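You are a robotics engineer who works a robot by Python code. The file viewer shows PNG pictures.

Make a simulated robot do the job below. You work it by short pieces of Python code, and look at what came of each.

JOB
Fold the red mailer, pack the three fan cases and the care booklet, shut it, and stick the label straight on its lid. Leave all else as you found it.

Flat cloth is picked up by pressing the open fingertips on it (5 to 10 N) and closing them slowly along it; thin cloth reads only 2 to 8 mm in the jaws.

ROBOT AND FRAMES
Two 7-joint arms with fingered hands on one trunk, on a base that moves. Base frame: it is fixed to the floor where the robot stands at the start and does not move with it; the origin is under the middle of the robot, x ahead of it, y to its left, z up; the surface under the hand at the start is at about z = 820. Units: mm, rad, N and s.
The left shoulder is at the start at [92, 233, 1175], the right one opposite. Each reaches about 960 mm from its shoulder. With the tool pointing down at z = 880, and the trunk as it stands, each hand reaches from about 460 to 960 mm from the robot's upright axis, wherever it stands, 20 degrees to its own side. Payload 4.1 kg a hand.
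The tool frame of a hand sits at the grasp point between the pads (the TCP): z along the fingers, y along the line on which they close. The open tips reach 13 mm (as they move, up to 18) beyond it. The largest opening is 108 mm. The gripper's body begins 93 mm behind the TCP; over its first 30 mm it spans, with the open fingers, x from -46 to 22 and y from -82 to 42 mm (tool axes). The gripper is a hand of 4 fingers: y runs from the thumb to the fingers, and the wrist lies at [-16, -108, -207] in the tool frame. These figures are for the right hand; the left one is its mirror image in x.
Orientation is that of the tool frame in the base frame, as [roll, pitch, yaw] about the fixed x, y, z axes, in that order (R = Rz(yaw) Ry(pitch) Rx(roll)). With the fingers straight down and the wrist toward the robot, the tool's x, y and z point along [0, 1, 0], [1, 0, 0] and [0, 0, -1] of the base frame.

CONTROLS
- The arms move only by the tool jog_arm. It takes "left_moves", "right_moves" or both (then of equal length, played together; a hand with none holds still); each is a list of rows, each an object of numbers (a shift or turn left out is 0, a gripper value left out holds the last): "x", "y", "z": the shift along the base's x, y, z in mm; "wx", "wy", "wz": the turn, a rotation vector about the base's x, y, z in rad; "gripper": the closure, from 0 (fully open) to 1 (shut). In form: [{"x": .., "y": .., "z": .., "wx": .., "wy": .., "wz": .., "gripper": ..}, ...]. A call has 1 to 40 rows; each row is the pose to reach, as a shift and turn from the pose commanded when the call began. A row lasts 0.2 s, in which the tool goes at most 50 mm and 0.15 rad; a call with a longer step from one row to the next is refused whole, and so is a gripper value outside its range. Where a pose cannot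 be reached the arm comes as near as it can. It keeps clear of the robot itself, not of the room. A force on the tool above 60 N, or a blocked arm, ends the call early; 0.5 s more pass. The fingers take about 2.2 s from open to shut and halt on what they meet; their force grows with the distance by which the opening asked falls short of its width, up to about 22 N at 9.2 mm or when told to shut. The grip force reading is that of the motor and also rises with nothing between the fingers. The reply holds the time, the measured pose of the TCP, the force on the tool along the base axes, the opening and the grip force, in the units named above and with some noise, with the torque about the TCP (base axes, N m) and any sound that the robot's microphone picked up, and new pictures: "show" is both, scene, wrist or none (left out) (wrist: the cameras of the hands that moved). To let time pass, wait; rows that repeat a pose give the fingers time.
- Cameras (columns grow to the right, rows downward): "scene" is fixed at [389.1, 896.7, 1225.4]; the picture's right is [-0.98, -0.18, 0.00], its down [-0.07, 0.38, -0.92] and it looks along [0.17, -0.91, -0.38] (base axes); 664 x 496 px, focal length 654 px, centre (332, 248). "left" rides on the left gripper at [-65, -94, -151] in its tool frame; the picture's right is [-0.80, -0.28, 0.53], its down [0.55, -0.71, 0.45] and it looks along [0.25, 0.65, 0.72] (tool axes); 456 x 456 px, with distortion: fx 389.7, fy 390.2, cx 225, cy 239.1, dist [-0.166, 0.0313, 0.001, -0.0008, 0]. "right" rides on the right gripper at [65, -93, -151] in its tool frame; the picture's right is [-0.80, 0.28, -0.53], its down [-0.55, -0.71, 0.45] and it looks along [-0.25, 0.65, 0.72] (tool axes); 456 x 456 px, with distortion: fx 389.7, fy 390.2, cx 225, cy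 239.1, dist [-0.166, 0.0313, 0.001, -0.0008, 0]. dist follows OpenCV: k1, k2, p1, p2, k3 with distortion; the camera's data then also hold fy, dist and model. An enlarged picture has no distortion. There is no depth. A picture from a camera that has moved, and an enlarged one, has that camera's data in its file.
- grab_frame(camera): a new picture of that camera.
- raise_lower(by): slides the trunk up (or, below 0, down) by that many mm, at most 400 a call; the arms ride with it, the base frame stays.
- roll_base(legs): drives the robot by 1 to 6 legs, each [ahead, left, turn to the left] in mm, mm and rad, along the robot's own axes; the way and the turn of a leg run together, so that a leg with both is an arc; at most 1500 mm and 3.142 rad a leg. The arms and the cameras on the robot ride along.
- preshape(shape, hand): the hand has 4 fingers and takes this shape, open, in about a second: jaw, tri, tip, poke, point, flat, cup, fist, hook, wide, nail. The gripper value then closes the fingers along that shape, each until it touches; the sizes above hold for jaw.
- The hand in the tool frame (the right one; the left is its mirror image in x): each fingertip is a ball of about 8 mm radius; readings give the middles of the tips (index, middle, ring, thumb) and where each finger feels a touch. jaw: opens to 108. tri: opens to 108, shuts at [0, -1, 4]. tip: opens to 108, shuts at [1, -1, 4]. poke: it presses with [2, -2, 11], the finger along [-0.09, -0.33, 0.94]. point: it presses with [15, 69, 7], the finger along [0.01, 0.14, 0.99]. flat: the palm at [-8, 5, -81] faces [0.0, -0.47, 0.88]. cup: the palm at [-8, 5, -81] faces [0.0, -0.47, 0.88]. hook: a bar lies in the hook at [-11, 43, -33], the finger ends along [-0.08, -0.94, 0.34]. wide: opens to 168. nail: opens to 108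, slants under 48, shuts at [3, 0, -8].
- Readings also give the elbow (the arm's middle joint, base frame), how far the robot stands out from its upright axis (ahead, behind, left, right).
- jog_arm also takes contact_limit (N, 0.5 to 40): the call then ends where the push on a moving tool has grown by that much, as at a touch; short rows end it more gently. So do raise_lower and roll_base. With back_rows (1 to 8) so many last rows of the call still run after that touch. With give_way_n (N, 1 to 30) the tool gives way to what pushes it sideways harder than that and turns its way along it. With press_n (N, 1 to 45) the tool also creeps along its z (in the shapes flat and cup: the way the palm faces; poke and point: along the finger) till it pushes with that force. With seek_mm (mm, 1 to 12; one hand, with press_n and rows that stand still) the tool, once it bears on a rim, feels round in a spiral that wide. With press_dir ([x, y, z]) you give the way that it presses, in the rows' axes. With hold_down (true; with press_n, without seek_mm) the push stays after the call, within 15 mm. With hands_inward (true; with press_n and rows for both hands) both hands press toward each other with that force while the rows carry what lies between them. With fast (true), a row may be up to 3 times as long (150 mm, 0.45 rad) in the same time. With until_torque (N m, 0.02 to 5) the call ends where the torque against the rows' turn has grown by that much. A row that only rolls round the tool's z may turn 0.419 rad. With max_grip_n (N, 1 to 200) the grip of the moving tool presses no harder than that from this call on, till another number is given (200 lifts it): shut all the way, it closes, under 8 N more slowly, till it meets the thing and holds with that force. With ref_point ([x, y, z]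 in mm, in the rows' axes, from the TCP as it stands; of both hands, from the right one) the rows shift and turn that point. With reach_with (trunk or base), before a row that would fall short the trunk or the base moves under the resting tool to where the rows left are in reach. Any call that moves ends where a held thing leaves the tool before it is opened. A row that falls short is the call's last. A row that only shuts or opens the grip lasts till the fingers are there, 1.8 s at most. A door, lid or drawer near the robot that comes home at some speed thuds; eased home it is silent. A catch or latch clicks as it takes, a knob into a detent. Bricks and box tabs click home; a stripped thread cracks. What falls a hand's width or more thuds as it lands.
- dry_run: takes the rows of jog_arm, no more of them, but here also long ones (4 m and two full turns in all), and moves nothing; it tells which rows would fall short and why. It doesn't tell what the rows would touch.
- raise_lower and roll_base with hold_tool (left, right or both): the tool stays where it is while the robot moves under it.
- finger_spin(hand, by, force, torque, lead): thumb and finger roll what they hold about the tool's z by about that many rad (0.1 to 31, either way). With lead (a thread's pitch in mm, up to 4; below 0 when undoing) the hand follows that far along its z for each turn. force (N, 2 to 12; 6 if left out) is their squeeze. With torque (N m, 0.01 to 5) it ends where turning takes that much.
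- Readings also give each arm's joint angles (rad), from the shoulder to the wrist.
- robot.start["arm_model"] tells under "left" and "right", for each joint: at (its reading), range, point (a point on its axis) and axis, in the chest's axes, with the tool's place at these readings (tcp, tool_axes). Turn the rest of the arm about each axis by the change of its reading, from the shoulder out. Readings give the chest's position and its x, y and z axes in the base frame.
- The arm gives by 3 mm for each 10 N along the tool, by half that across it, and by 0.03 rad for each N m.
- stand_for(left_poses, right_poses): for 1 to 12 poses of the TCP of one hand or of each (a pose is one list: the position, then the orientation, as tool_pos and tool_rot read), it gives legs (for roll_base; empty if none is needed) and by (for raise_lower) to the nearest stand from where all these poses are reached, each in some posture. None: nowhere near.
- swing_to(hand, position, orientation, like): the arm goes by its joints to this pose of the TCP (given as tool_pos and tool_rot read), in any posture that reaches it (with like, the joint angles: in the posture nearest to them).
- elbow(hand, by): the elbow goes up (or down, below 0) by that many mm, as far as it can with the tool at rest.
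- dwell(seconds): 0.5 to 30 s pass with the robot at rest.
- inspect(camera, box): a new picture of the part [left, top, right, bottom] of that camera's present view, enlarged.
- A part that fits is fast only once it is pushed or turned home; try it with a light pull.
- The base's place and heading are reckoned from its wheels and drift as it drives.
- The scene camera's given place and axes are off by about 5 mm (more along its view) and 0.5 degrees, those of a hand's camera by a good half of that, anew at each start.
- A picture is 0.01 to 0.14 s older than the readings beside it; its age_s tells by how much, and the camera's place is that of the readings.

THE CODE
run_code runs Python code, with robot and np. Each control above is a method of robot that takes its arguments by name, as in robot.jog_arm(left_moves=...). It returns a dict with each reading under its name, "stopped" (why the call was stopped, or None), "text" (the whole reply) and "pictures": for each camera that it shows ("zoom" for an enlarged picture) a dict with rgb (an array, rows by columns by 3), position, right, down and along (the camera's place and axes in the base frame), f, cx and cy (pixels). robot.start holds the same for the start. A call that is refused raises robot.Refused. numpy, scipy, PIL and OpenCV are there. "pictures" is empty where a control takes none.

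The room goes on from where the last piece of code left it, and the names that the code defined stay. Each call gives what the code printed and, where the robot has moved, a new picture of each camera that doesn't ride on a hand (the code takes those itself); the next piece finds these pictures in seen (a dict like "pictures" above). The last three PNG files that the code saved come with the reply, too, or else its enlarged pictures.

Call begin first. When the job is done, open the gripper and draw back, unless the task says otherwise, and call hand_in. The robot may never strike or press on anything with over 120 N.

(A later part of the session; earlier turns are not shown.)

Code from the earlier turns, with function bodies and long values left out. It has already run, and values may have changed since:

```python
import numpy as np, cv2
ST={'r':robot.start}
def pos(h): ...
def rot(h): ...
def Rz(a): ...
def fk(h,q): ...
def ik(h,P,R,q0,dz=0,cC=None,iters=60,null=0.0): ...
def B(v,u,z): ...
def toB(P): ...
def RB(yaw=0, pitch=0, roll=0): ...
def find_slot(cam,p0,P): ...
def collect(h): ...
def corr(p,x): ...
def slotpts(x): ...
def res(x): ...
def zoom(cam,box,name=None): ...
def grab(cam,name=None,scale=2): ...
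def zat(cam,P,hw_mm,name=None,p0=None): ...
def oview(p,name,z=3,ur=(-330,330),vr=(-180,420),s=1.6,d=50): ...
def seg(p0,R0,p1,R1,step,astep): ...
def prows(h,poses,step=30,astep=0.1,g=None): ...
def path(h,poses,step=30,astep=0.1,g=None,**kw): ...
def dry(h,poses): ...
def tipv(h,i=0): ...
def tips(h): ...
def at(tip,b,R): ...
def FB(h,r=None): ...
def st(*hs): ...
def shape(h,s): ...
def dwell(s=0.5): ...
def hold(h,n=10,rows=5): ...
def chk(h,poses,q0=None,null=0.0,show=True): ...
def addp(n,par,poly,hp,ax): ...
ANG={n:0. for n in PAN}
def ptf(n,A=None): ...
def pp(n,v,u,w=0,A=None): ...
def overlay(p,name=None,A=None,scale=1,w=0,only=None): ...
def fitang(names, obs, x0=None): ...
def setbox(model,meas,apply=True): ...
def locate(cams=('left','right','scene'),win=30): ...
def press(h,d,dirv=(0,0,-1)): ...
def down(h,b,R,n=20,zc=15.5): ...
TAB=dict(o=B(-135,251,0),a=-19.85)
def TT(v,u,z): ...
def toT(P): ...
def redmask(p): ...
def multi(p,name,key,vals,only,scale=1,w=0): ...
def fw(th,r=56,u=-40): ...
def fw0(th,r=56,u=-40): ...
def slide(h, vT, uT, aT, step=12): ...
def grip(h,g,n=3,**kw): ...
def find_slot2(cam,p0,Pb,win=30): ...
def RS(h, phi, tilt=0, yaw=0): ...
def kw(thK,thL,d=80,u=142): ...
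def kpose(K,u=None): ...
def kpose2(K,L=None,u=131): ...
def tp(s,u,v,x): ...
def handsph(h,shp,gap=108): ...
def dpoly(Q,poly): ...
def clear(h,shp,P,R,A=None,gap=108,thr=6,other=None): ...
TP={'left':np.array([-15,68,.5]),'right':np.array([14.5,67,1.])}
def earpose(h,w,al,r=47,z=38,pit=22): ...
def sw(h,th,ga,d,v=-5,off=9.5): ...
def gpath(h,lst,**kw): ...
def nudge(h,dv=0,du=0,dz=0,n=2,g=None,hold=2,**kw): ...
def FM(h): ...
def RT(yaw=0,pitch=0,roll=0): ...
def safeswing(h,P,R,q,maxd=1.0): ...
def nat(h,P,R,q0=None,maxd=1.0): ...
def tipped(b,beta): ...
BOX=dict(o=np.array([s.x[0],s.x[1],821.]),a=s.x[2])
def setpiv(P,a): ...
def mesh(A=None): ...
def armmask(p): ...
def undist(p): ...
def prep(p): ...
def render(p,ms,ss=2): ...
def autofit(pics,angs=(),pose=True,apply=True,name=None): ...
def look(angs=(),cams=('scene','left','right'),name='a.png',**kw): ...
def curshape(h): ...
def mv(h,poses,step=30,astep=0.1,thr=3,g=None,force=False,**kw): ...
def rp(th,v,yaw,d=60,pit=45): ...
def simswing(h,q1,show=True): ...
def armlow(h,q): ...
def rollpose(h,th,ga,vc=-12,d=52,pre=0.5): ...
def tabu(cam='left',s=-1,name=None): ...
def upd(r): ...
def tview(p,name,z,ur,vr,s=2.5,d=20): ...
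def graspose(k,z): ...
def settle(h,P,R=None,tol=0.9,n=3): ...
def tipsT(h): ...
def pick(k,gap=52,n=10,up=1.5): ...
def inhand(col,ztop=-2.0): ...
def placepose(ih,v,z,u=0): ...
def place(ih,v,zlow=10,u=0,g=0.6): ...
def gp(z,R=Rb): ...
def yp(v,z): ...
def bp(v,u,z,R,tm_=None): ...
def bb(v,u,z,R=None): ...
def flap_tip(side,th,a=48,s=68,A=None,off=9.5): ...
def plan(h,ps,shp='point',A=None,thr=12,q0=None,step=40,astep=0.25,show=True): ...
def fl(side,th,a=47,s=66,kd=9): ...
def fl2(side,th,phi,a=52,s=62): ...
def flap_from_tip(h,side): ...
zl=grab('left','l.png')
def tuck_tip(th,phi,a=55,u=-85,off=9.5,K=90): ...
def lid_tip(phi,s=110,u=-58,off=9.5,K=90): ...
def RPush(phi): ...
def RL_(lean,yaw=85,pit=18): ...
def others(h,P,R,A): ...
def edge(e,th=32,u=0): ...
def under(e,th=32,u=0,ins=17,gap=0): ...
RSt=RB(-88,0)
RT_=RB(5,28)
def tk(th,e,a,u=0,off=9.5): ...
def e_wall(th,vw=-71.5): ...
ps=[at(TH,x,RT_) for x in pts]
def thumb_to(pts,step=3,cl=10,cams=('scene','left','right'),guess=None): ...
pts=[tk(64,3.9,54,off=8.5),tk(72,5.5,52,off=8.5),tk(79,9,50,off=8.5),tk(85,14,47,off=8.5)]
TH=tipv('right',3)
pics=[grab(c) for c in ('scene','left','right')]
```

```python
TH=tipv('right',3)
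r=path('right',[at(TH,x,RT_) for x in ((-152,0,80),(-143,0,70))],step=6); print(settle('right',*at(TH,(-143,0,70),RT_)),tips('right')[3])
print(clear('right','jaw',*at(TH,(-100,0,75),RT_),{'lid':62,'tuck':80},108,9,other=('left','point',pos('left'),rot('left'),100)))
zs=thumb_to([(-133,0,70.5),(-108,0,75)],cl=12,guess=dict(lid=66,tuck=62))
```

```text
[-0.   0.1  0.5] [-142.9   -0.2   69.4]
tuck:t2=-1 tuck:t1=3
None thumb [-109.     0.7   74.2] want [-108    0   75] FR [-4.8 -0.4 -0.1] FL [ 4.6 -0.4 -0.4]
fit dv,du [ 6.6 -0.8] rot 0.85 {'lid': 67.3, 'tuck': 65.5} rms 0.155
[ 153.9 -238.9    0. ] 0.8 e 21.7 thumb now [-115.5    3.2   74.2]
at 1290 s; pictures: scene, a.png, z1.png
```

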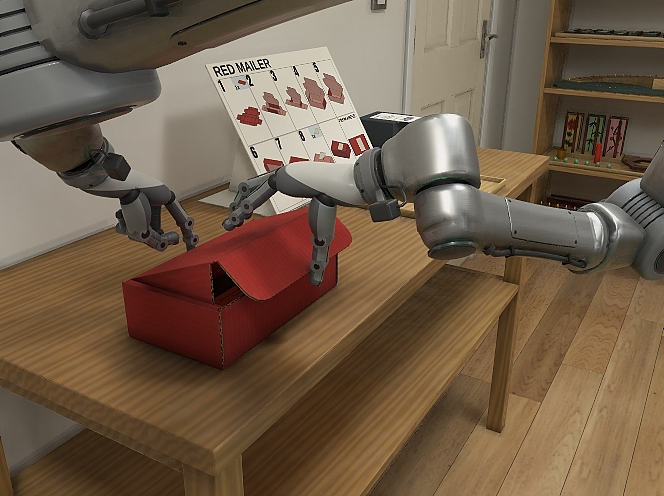

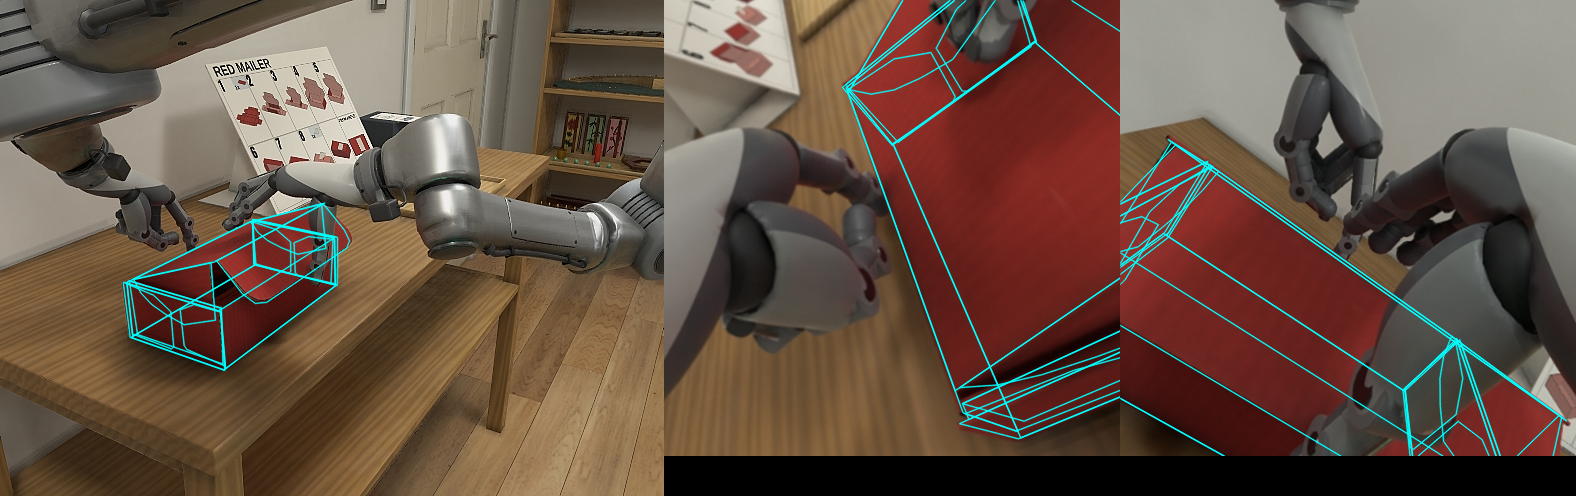

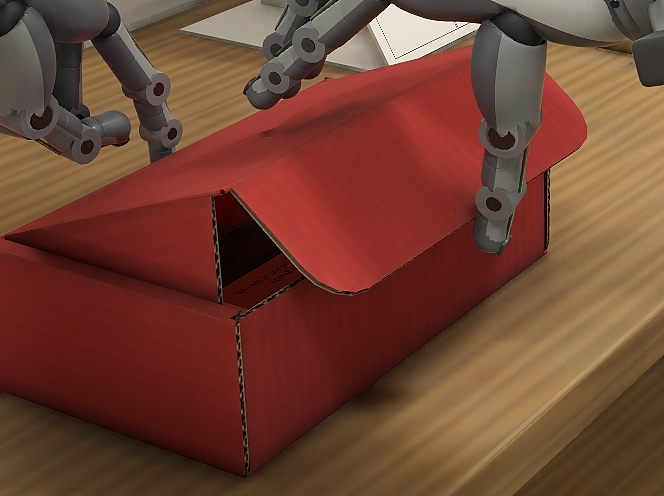

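```python
zs=thumb_to([(-100,1,77),(-85,0,79)],cl=8,guess=dict(lid=58,tuck=95)); print(pp('tuck',351.8,0),tips('right')[:3].round(0).tolist(),tips('left')[0])
```

```text
None thumb [-82.4   0.4  79.9] want [-85   0  79] FR [-3.5  0.5  0.2] FL [ 3.4  0.3 -0.2]
fit dv,du [-0.6 -0.7] rot 0.74 {'lid': 56.3, 'tuck': 95.5} rms 0.208
[ 153.3 -239.6    0. ] 1.53 e 32.7 thumb now [-81.8   2.2  79.9]
[-77.5   0.   90.1] [[24.0, 25.0, 134.0], [25.0, 6.0, 134.0], [24.0, -11.0, 138.0]] [75.7  0.6 69.7]
at 1297 s; pictures: scene, a.png, z1.png
```

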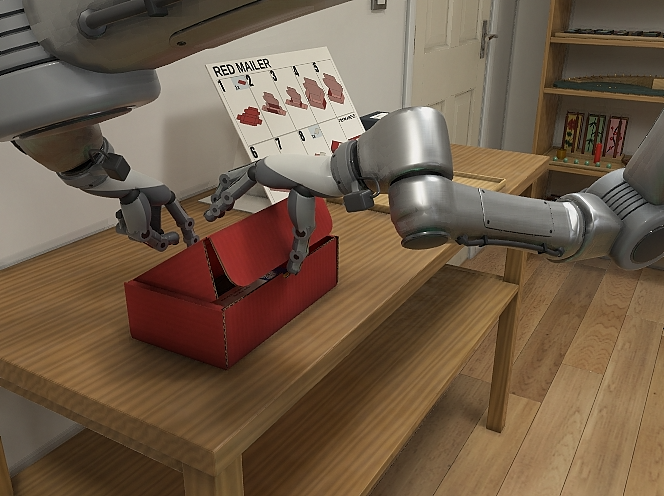

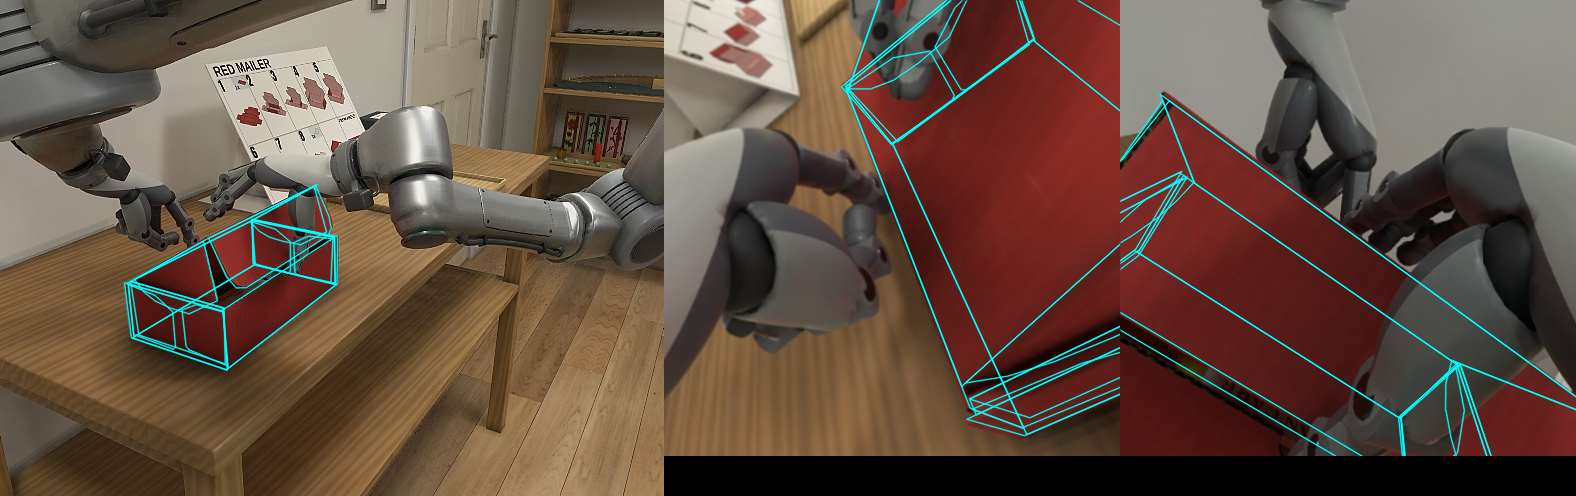

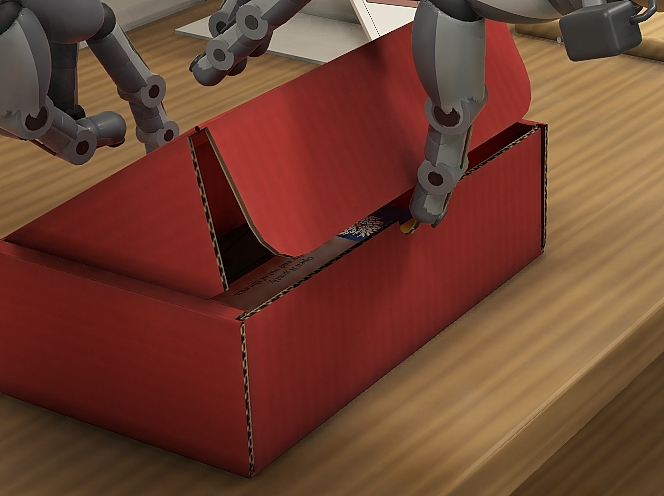

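```python
TH=tipv('right',3)
r=path('right',[at(TH,x,RT_) for x in ((-95,0,80),(-112,0,84),(-128,0,88),(-140,0,100))],step=4)
r=upd(robot.dwell(seconds=1)); ANG.update(lid=64,tuck=66)
pics=[grab(c) for c in ('scene','left','right')]
autofit(pics,('lid','tuck'),pose=True); autofit(pics,('lid','tuck'),pose=True,name='a.png'); print(toT(BOX['o']),BOX['a']-TAB['a'],ANG['lid'],ANG['tuck'],pp('tuck',351.8,0),tips('left')[0])
zs=zat('scene',B(-70,60,80),110,'z1.png')
```

```text
fit dv,du [-4.4 -2.1] rot -0.02 {'lid': 58.8, 'tuck': 74.6} rms 0.144
fit dv,du [-0.  0.] rot 0.01 {'lid': 58.8, 'tuck': 74.6} rms 0.144
[ 148.9 -241.8    0. ] 1.5205967370774935 58.78011996270796 74.62252873595506 [-98.    0.   97.8] [79.3  3.8 67.9]
at 1304 s; pictures: scene, a.png, z1.png
```

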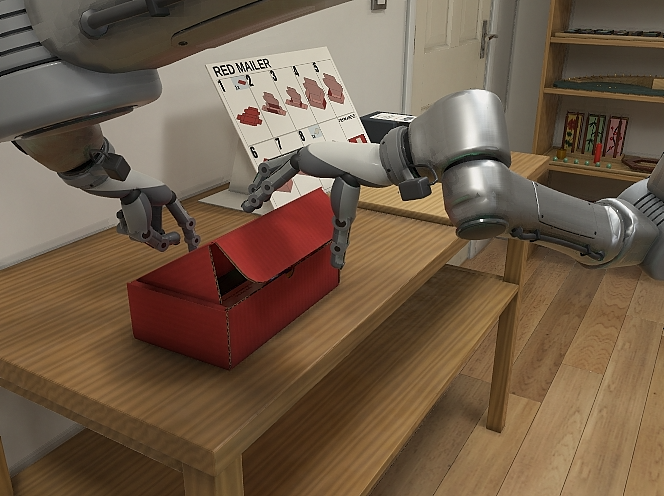

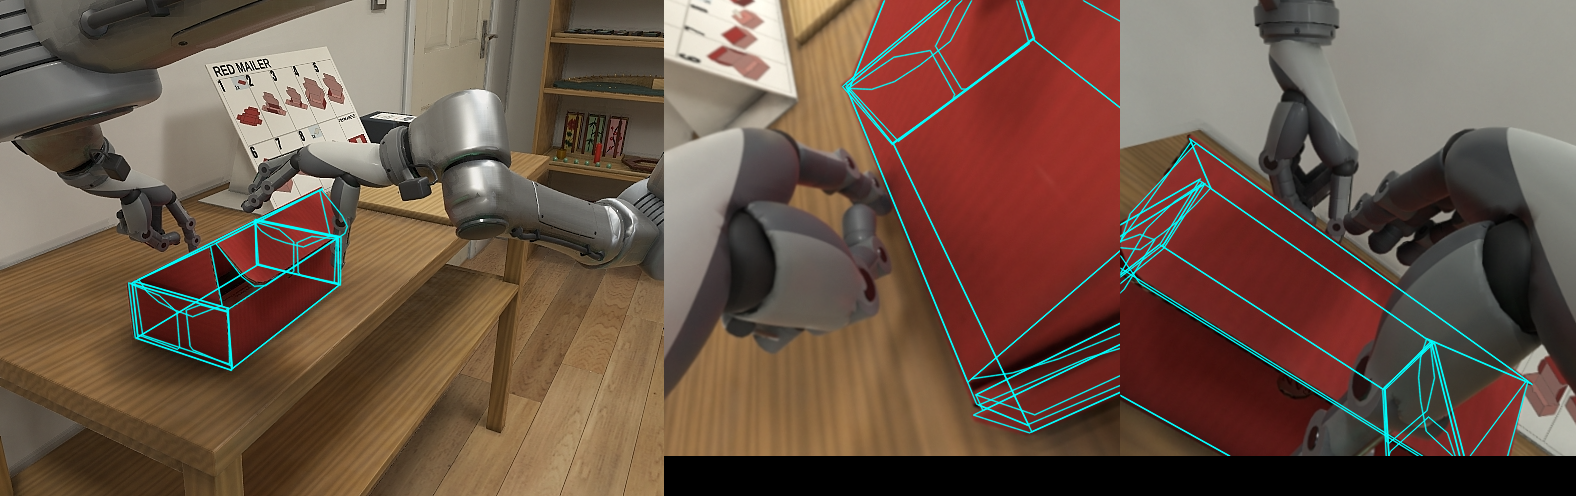

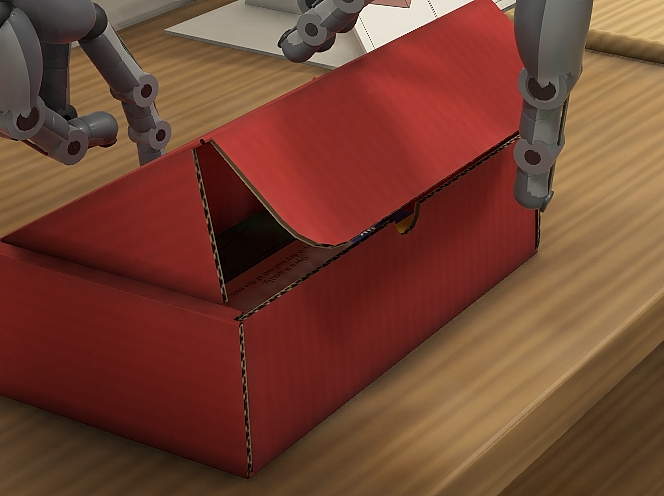

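```python
RS2=RB(-85,22)
psL=[at(TP['left'],(92,3,70),RSt),at(TP['left'],(95,3,110),RSt),at(TP['left'],(95,130,125),RSt),at(TP['left'],(40,150,120),RB(-85,12)),at(TP['left'],(-22,134,100),RS2)]
r=path('left',psL[:1],step=4); r=mv('left',psL[1:],step=20); print(settle('left',*psL[-1])); print(tips('left')[0])
pics=[grab(c) for c in ('scene','left','right')]
autofit(pics,('lid','tuck'),pose=True); autofit(pics,('lid','tuck','K','F'),pose=True,name='a.png'); print(toT(BOX['o']),BOX['a']-TAB['a']); print(tips('left')[0])
q=np.array(ST['r']['right_joint angles']); RT_=RB(5,28)
for th,e,a in ((75,30,45),(90,30,45),(101,30,44),(101,23,42)):
    b=tk(th,e,a,65,9.5); P,R=at(TH,b,RT_)
    q,er,m,pts=ik('right',P,R,q,null=0.0)
    print(th,e,b.round(0),np.round(q,2).tolist(),round(er,1),round(m,2),armlow('right',q),clear('right','jaw',P,R,{'lid':89-e,'tuck':th},108,9,other=('left','point',*at(TP['left'],(-22,127,83),RS2),100)))
```

```text
[-0.2  0.5 -0.5]
[-21.6 136.6  98.1]
fit dv,du [-0.1 -1. ] rot 0.53 {'lid': 58.8, 'tuck': 70.4} rms 0.232
fit dv,du [-0.2  0.1] rot -0.43 {'lid': 64.2, 'tuck': 64.7, 'K': 86.5, 'F': 90.6} rms 0.225
[ 148.7 -242.7    0. ] 1.6142578273709276
[-21.1 137.6  98.1]
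75 30 [-89.  65. 119.] [0.36, 0.15, -0.93, 1.92, -0.54, -1.3, 0.97] 0.2 0.55 (201, 301) tuck:t2=-3
90 30 [-81.  65. 110.] [0.36, 0.15, -0.92, 1.89, -0.54, -1.27, 0.98] 0.3 0.55 (199, 299) tuck:t2=2
101 30 [-73.  65. 106.] [0.37, 0.15, -0.92, 1.86, -0.53, -1.25, 0.99] 0.2 0.55 (195, 297) tuck:t2=6
101 23 [-76.  65.  90.] [0.35, 0.16, -0.93, 1.83, -0.55, -1.22, 1.02] 0.0 0.56 (195, 300) F:t2=6 tuck:t2=7
at 1311 s; pictures: scene, a.png
```

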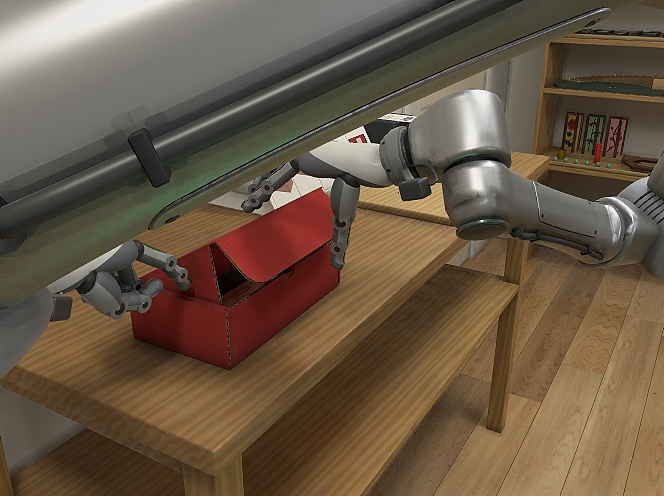

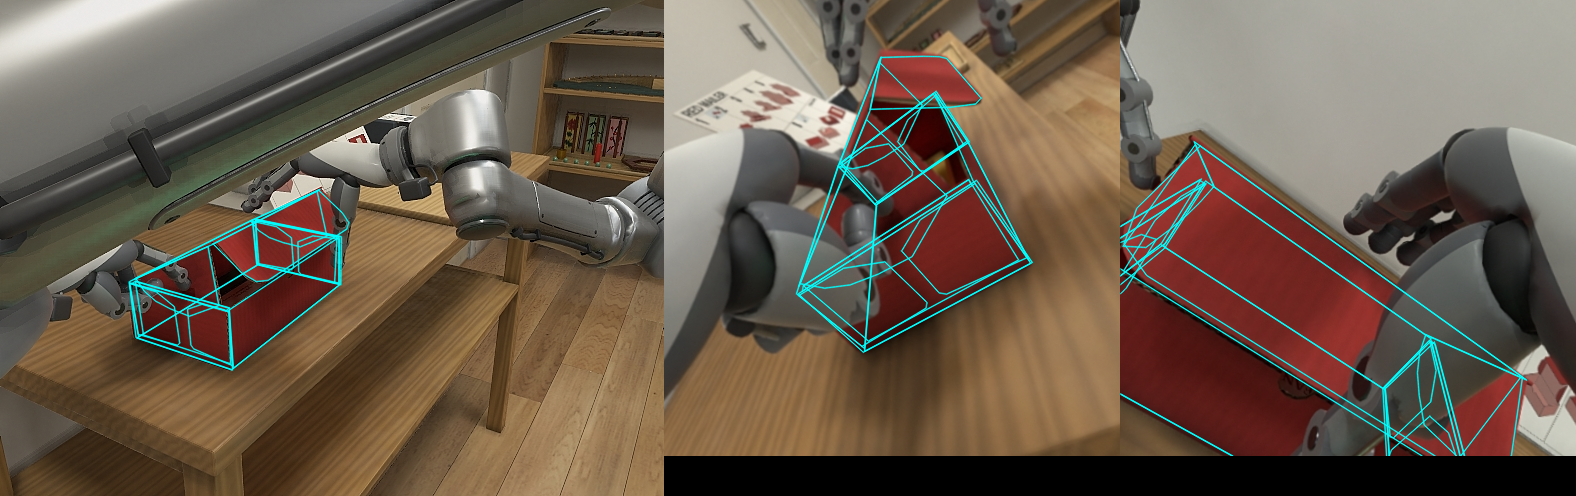

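```python
z1=zat('scene',B(70,125,60),45); overlay(z1,'z1.png',only=['K','lid','oL'])
z2=zat('scene',B(-70,120,100),65); overlay(z2,'z2.png',only=['F','lid','oL','tuck'])
z3=zat('left',B(-70,115,105),70); overlay(z3,'z3.png',only=['F','lid','oL','tuck'],scale=1.5)
```

```text
at 1311 s; pictures: z1.png, z2.png, z3.png
```

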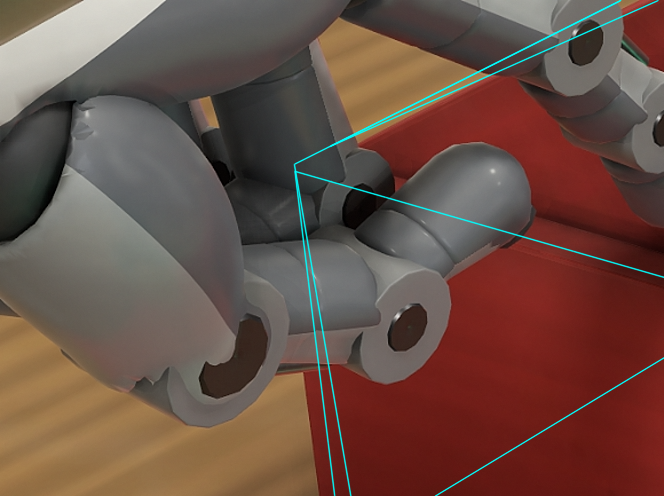

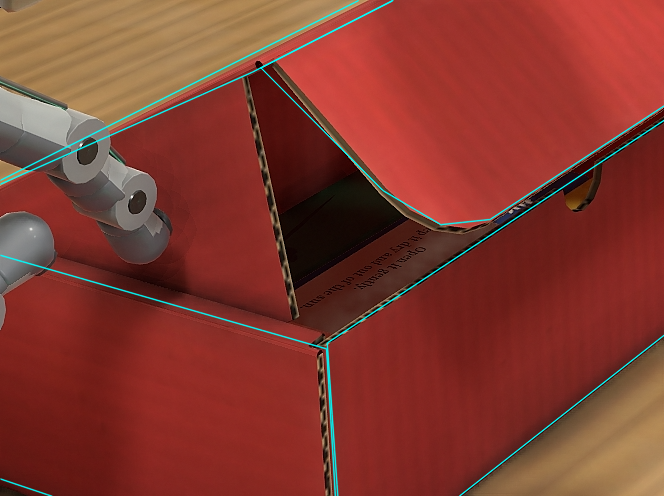

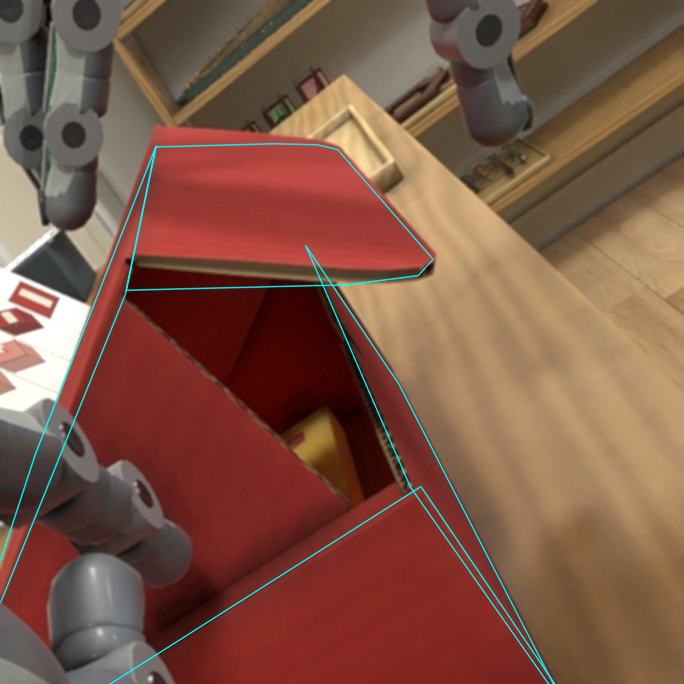

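```python
def onu(p,px,u):
    d=np.array(p['along'])+np.array(p['right'])*(px[0]-p['cx'])/p['f']+np.array(p['down'])*(px[1]-p['cy'])/p['f']
    o=(np.array(p['position'])-BOX['o'])@Rz(BOX['a']); d=d@Rz(BOX['a']); return o+d*(u-o[1])/d[1]
for nm,p,pts in (('scene',z2,[(276,64),(385,195)]),('left',z3,[(133/1.5,260/1.5),(370/1.5,274/1.5)])):
    a,b=[onu(p,x,113.5) for x in pts]; print(nm,a.round(1),b.round(1),np.degrees(np.arctan2(a[2]-b[2],a[0]-b[0])).round(1))
print('lid corner',onu(z2,(258,64),117).round(1),onu(z3,(130/1.5,261/1.5),117).round(1))
print('F top',onu(z2,(321,352),128).round(1),'F low',onu(z2,(330,490),128).round(1))
print('tuck tip',onu(z2,(490,228),92).round(1),onu(z3,(436/1.5,258/1.5),92).round(1))
```

```text
scene [-50.2 113.5 145.1] [-83.  113.5 115.5] 42.1
left [-49.9 113.5 146.8] [-87.4 113.5 115.4] 40.0
lid corner [-47.2 117.  145.7] [-49.9 117.  147.5]
F top [-70.9 128.   73.7] F low [-71.1 128.   32.5]
tuck tip [-100.3   92.   101.4] [-100.9   92.   103.6]
at 1311 s; pictures: none, as the robot has not moved
```

```python
ANG.update(K=90.5,lid=58.5,tuck=72,F=90.6)
print(settle('left',*at(TP['left'],(-22,127.5,92),RS2)),tips('left')[0])
r=path('left',[at(TP['left'],(-22,127,76),RS2)],step=2,contact_limit=2.5); print(r['stopped'] is not None,tips('left')[0])
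r=press('left',3); print(FM('left'),tips('left')[0])
r=press('left',3); print(FM('left'),tips('left')[0]); st('left')
TH=tipv('right',3)
def tk(th,e,a,u=65,off=9.5,K=None):
    K=K or ANG['K']; return pp('tuck',284.3+a,u,-off,{'K':K,'lid':180-K-e,'tuck':th})
ps=[at(TH,(-135,30,125),RT_),at(TH,tk(72,31,45,off=18),RT_)]
r=mv('right',ps,step=12); print(settle('right',*ps[-1]),tips('right')[3])
z2=zat('scene',B(-60,120,100),75,'z2.png'); p=grab('left','l.png')
```

```text
[0.7 0.3 0.2] [-22.8 130.2  89.4]
True [-21.2 128.2  80. ]
[0.7 0.5 3.2] [-22.5 128.5  79.5]
[1.3 1.4 6.8] [-21.7 128.3  79.2]
left tcpB [-13.1 193.   51.5] F_B [1.3 1.7 7.4] gap 0.0 gf 0.1 elbB [-283.3  551.5  326.3] q [0.75, 0.92, -1.0, 1.6, 2.11, -0.73, -1.21]
  t 1318.2  [] ['left_touch: [[-15.0, 67.4, 4.1], -, -, -]']
[0.6 0.9 0.3] [-94.2  64.2 130.3]
at 1323 s; pictures: scene, z2.png, l.png
```

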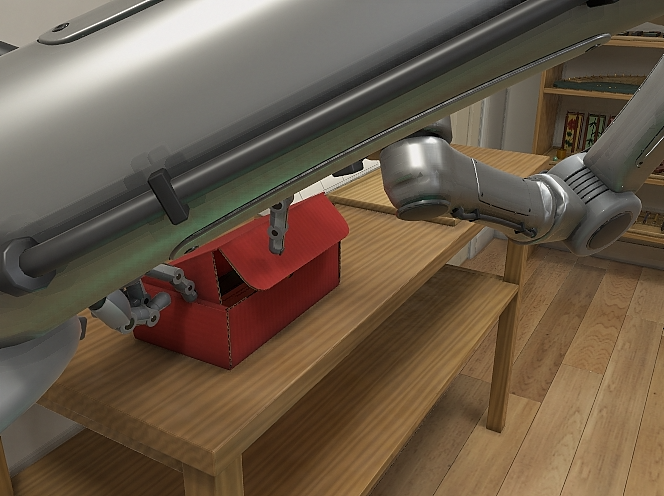

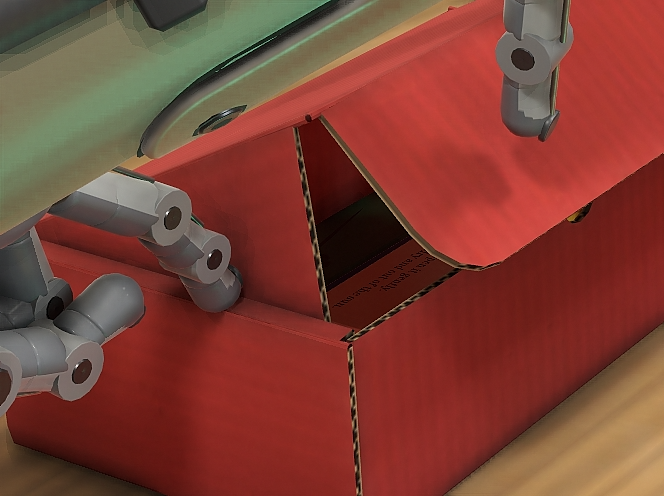

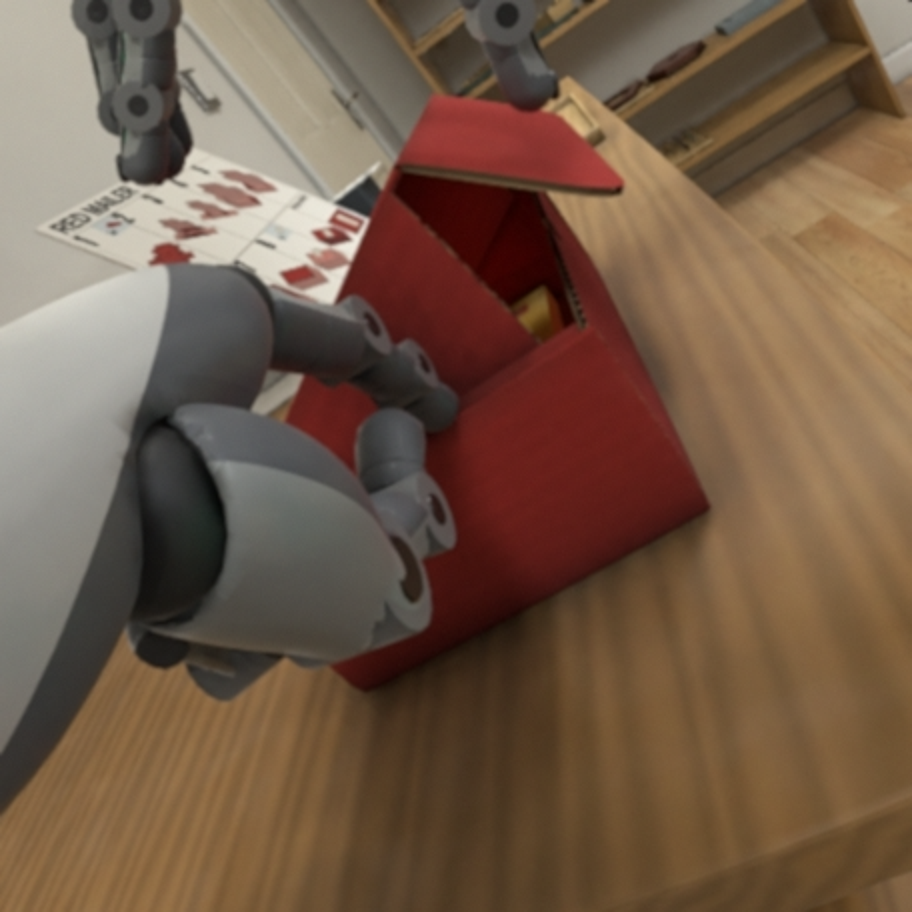

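```python
r=press('left',3.5); print(FM('left'),tips('left')[0])
def thumb_go(pts,step=3,cl=9):
    TH=tipv('right',3); ps=[at(TH,x,RT_) for x in pts]
    r=path('right',ps+[ps[-1]]*2,step=step,contact_limit=cl); print(r['stopped'],'thumb',tips('right')[3],'want',np.round(pts[-1],1),'FR',FM('right'),'FL',FM('left'),'Ltip',tips('left')[0])
    global zs,zl
    zs=zat('scene',B(-60,120,100),65,'z2.png'); zl=zat('left',B(-65,115,100),60,'z3.png')
pts=[tk(72,31,47),tk(80,29,47),tk(88,28.5,47,K=89),tk(96,30,47,K=88)]
print([x.round(0).tolist() for x in pts])
thumb_go(pts)
```

```text
[ 0.2  2.3 12.2] [-21.1 127.6  81.8]
[[-90.0, 65.0, 123.0], [-88.0, 65.0, 112.0], [-81.0, 65.0, 106.0], [-74.0, 65.0, 105.0]]
None thumb [-74.6  64.4 106.4] want [-74.   65.  105.4] FR [-2.8 -0.7  0.4] FL [-0.2  1.3 12.8] Ltip [-21.3 128.1  79.9]
at 1328 s; pictures: scene, z2.png, z3.png
```

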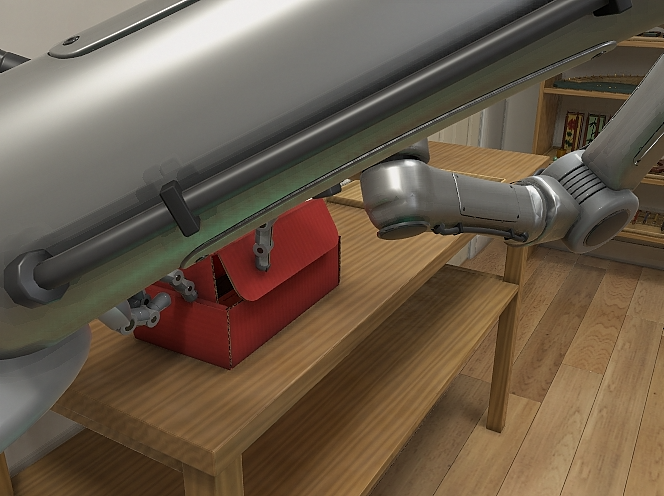

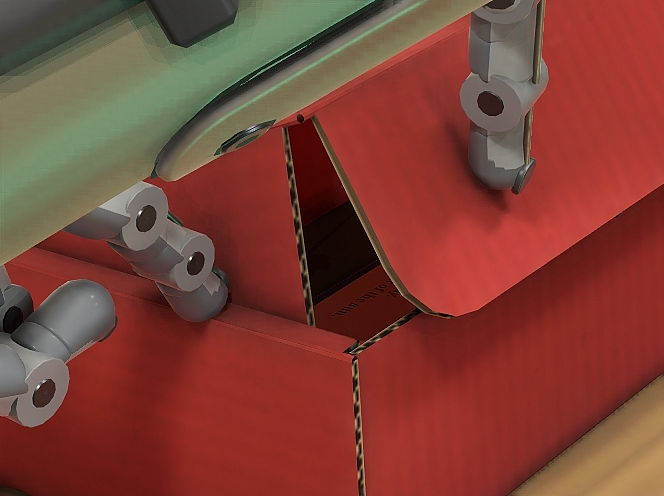

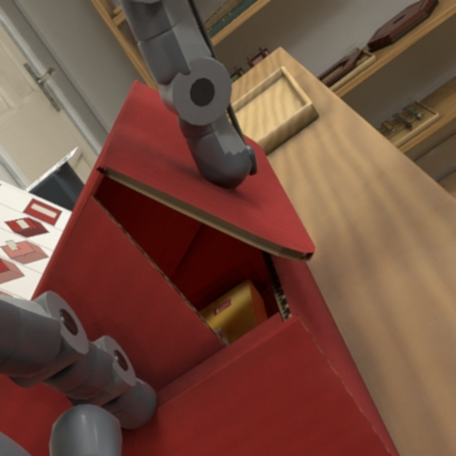

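```python
def meas(sc,sm,st_,lc,lm,lt):
    for nm,p,c,m,t in (('scene',zs,sc,sm,st_),('left',zl,lc,lm,lt)):
        a,b=onu(p,c,113.5),onu(p,m,113.5); ang=np.degrees(np.arctan2(a[2]-b[2],a[0]-b[0])); tip=onu(p,t,92)
        print(nm,'crease',a.round(1),'dir',ang.round(1),'tip',tip.round(1))
meas((313,118),(385,265),(455,317),(105,170),(235,230),(313,256))
print('lid corner',onu(zs,(300,118),117).round(1),'F top',onu(zs,(355,358),128).round(1),onu(zl,(287,318),126).round(1))
```

```text
scene crease [-51.2 113.5 132.2] dir 60.9 tip [-77.4  92.   72.1]
left crease [-50.8 113.5 133.6] dir 60.4 tip [-82.5  92.   74.4]
lid corner [-49.8 117.  133.2] F top [-71.8 128.   74.8] [-69.1 126.   75.3]
at 1328 s; pictures: none, as the robot has not moved
```

```python
ANG.update(K=86.3,lid=68.9,tuck=85.5)
thumb_go([(-71,65,104.5),(-67,65,109.5),(-64,65,117)],step=2,cl=7)
```

```text
None thumb [-63.5  65.1 117.6] want [-64  65 117] FR [-3.7 -1.   0.9] FL [ 0.7  2.7 13.9] Ltip [-20.3 128.2  79.7]
at 1331 s; pictures: scene, z2.png, z3.png
```

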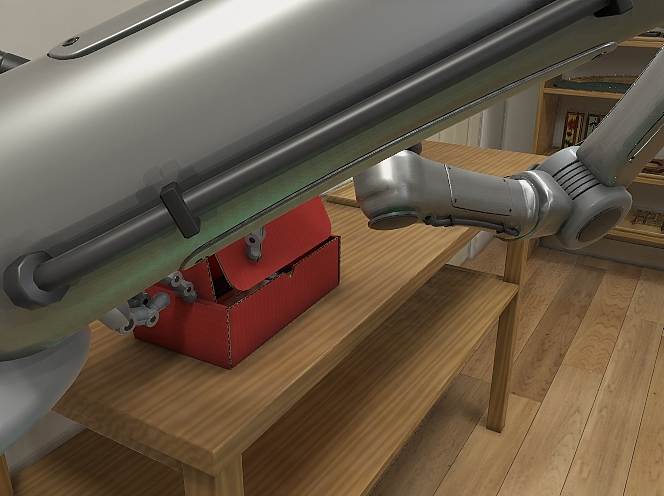

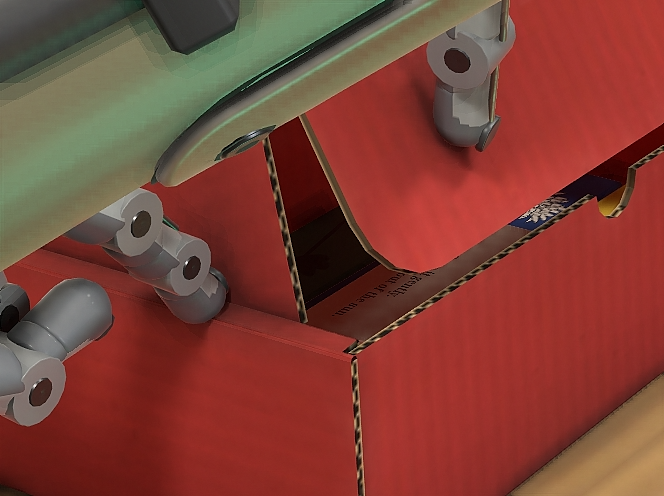

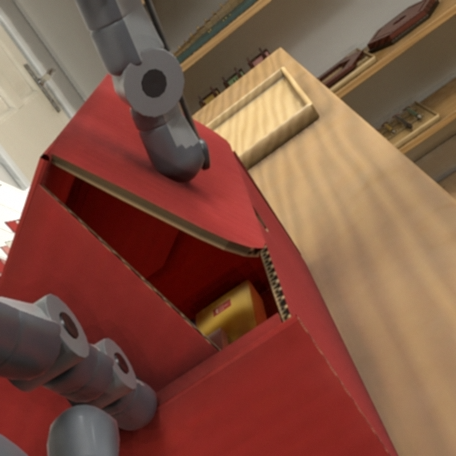

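```python
meas((302,117),(362,245),(418,275),(50,157),(190,226),(266,250))
def tri2(a,b):
    def rr(p,px):
        d=np.array(p['along'])+np.array(p['right'])*(px[0]-p['cx'])/p['f']+np.array(p['down'])*(px[1]-p['cy'])/p['f']; return np.array(p['position']),d/np.linalg.norm(d)
    (o1,d1),(o2,d2)=rr(*a),rr(*b); t=np.linalg.lstsq(np.c_[d1,-d2],o2-o1,rcond=None)[0]; return toB((o1+d1*t[0]+o2+d2*t[1])/2),np.linalg.norm(o1+d1*t[0]-o2-d2*t[1]).round(1)
print(tri2((zs,(418,275)),(zl,(266,250))))
z4=zat('left',B(-70,95,80),22,'z4.png')
```

```text
scene crease [-47.6 113.5 131.7] dir 62.2 tip [-65.8  92.   81.8]
left crease [-41.2 113.5 144.7] dir 62.0 tip [-72.1  92.   84.3]
(array([-72.7, 101. ,  87.1]), np.float64(0.3))
at 1331 s; pictures: z4.png
```

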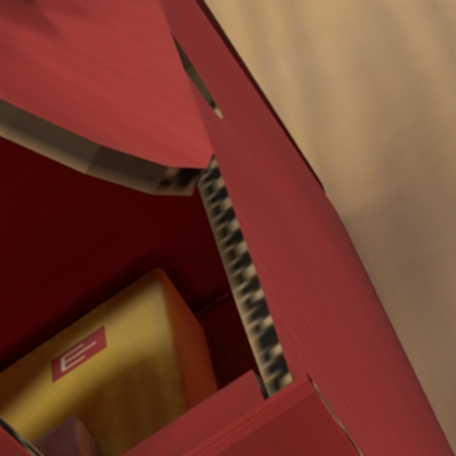

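```python
thumb_go([(-59.5,65,115.5)],step=2,cl=6)
z4=zat('left',B(-70,95,80),22,'z4.png')
```

```text
None thumb [-60.6  65.4 115.4] want [-59.5  65.  115.5] FR [-4.6 -1.   1.2] FL [ 0.6  1.3 13.4] Ltip [-20.7 128.   79.2]
at 1332 s; pictures: scene, z2.png, z3.png, z4.png
```

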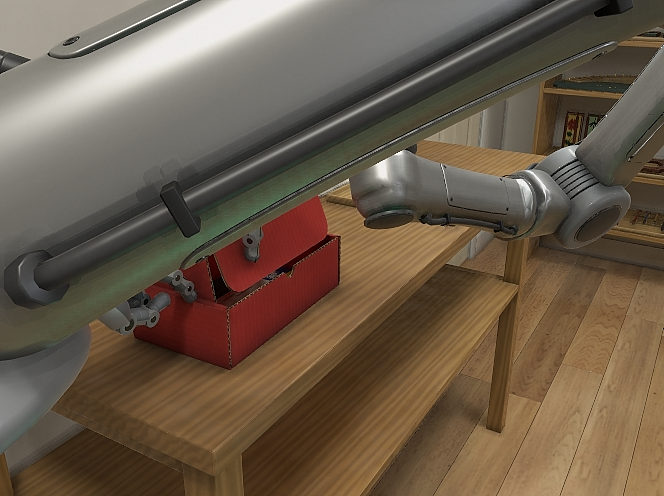

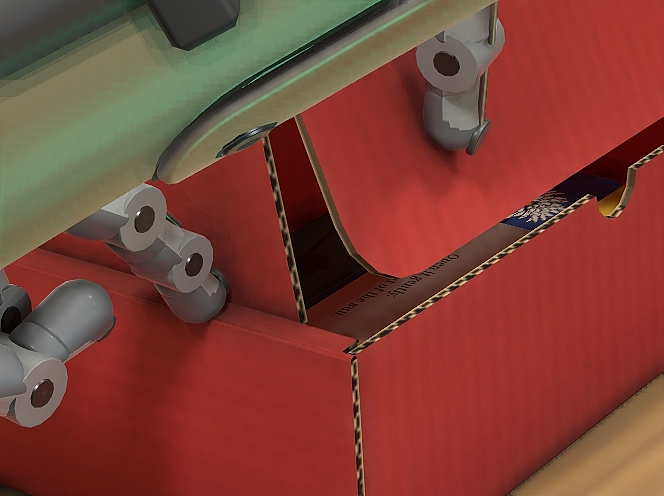

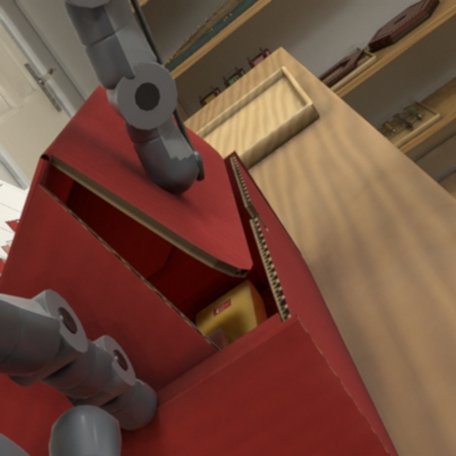

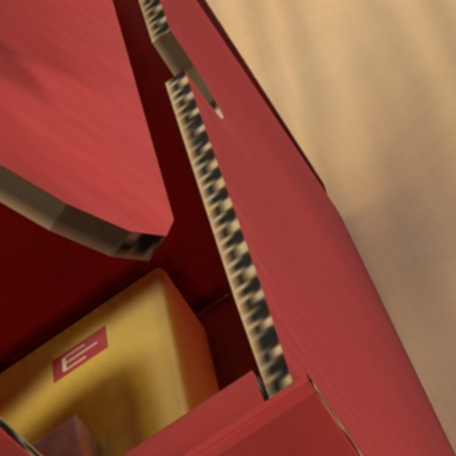

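```python
H0=np.array([76.4,75.]); r0=np.hypot(*(np.array([-60.6,115.4])-H0))
pts=[(H0[0]-r0*np.cos(np.radians(a)),65,H0[1]+r0*np.sin(np.radians(a))) for a in (14,11,8.5,6.5)]
thumb_go(pts,step=3,cl=5)
```

```text
None thumb [-63.6  66.   91.5] want [-65.5  65.   91.2] FR [-3.3 -0.2  0.5] FL [ 0.2  2.5 13.3] Ltip [-20.7 128.2  79.3]
at 1335 s; pictures: scene, z2.png, z3.png
```

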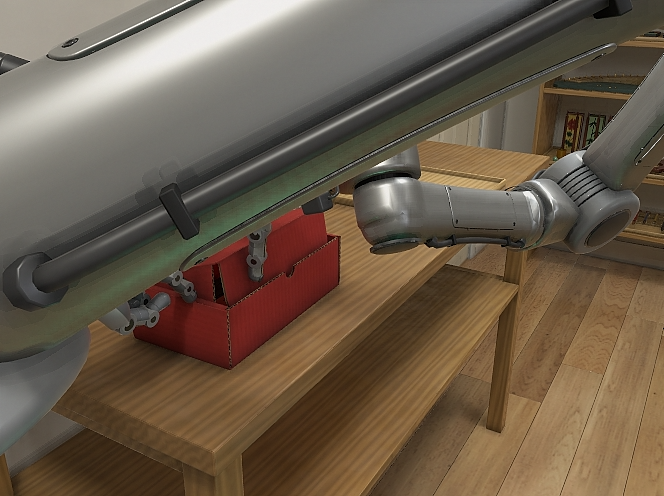

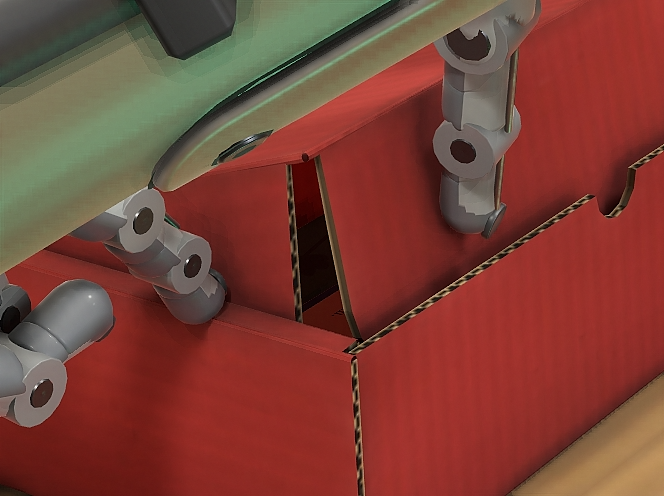

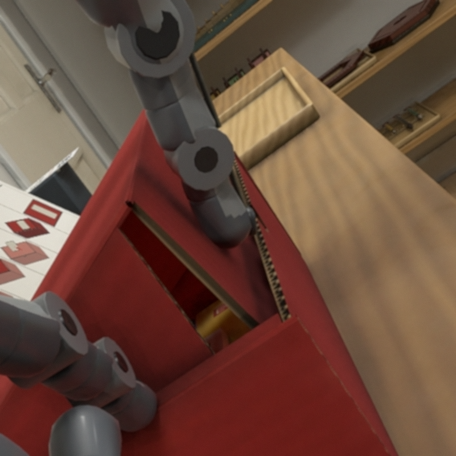

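```python
thumb_go([(-72,65,92),(-88,60,100),(-95,45,130)],step=4,cl=8)
print(onu(zs,(305,157),117))
```

```text
None thumb [-94.9  43.7 128.2] want [-95  45 130] FR [-0.1 -0.2  0.1] FL [ 0.   2.5 13.2] Ltip [-20.8 129.2  79.8]
[-50.6 117.  122.4]
at 1339 s; pictures: scene, z2.png, z3.png
```

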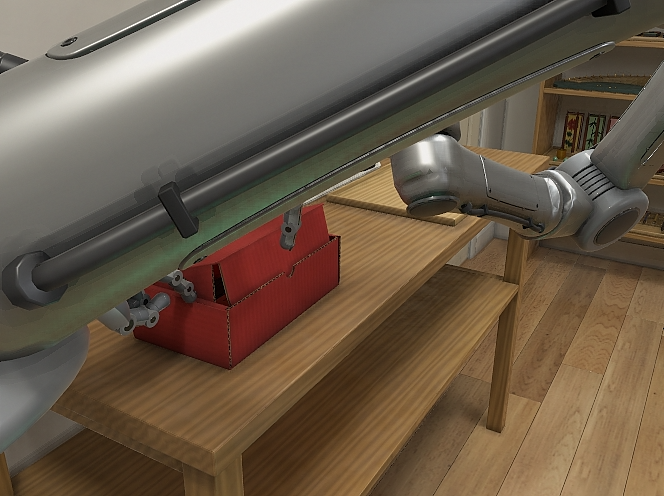

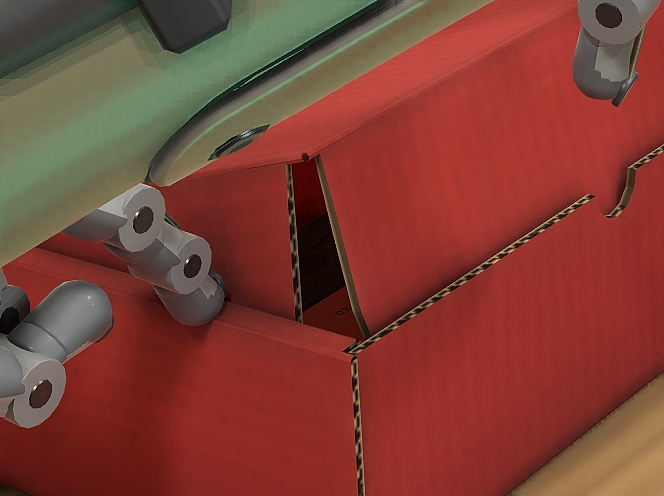

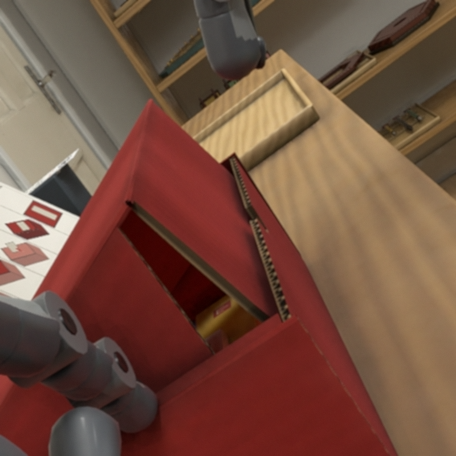

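```python
r=path('left',[at(TP['left'],(-21,130,90),RS2),at(TP['left'],(-21,150,115),RS2),(B(-30,250,165),RB(-70,5))],step=12)
r=upd(robot.elbow(hand='left',by=120)); st('left')
ANG.update(K=86.3,lid=73.7,tuck=93,F=90.5)
TH=tipv('right',3)
r=mv('right',[at(TH,(-80,15,150),RT_),at(TH,(-38,0,145),RT_)],step=12); print(settle('right',*at(TH,(-38,0,140),RT_)))
pts=[pp('lid',145.2+124,0,-9,{'lid':93.7-e}) for e in (20,15,10,5,0,-3)]
print([x.round(0).tolist() for x in pts])
ps=[at(TH,x,RT_) for x in pts]
r=path('right',ps,step=3,contact_limit=9); st('right'); r=upd(robot.dwell(seconds=1)); print(tips('right')[3],FM('right'))
zs=zat('scene',B(-30,60,70),120,'z2.png'); p=grab('left','l.png')
```

```text
left tcpB [-29.7 251.7 158.8] F_B [0.4 0.  0.1] gap 0.0 gf 0.1 elbB [-247.   551.1  583.6] q [1.62, 1.18, -2.05, 2.03, 1.83, -0.2, -0.36]
  t 1343.0  [] []
[-0.4  0.5  0. ]
[[-37.0, 0.0, 126.0], [-41.0, 0.0, 116.0], [-44.0, 0.0, 105.0], [-46.0, 0.0, 95.0], [-48.0, 0.0, 84.0], [-48.0, 0.0, 77.0]]
right tcpB [  3.1  11.2 108.4] F_B [0.6 1.  4.1] gap 99.7 gf 0.1 elbB [-385.2 -275.6  150. ] q [0.4, 0.35, -0.92, 1.86, -0.43, -1.16, 1.09]
  t 1351.9  [] ['right_touch: [-, -, -, [-2.8, -63.1, 9.7]]']
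[-44.3  -0.1  80.4] [-0.6  0.7  5.3]
at 1355 s; pictures: scene, z2.png, l.png
```

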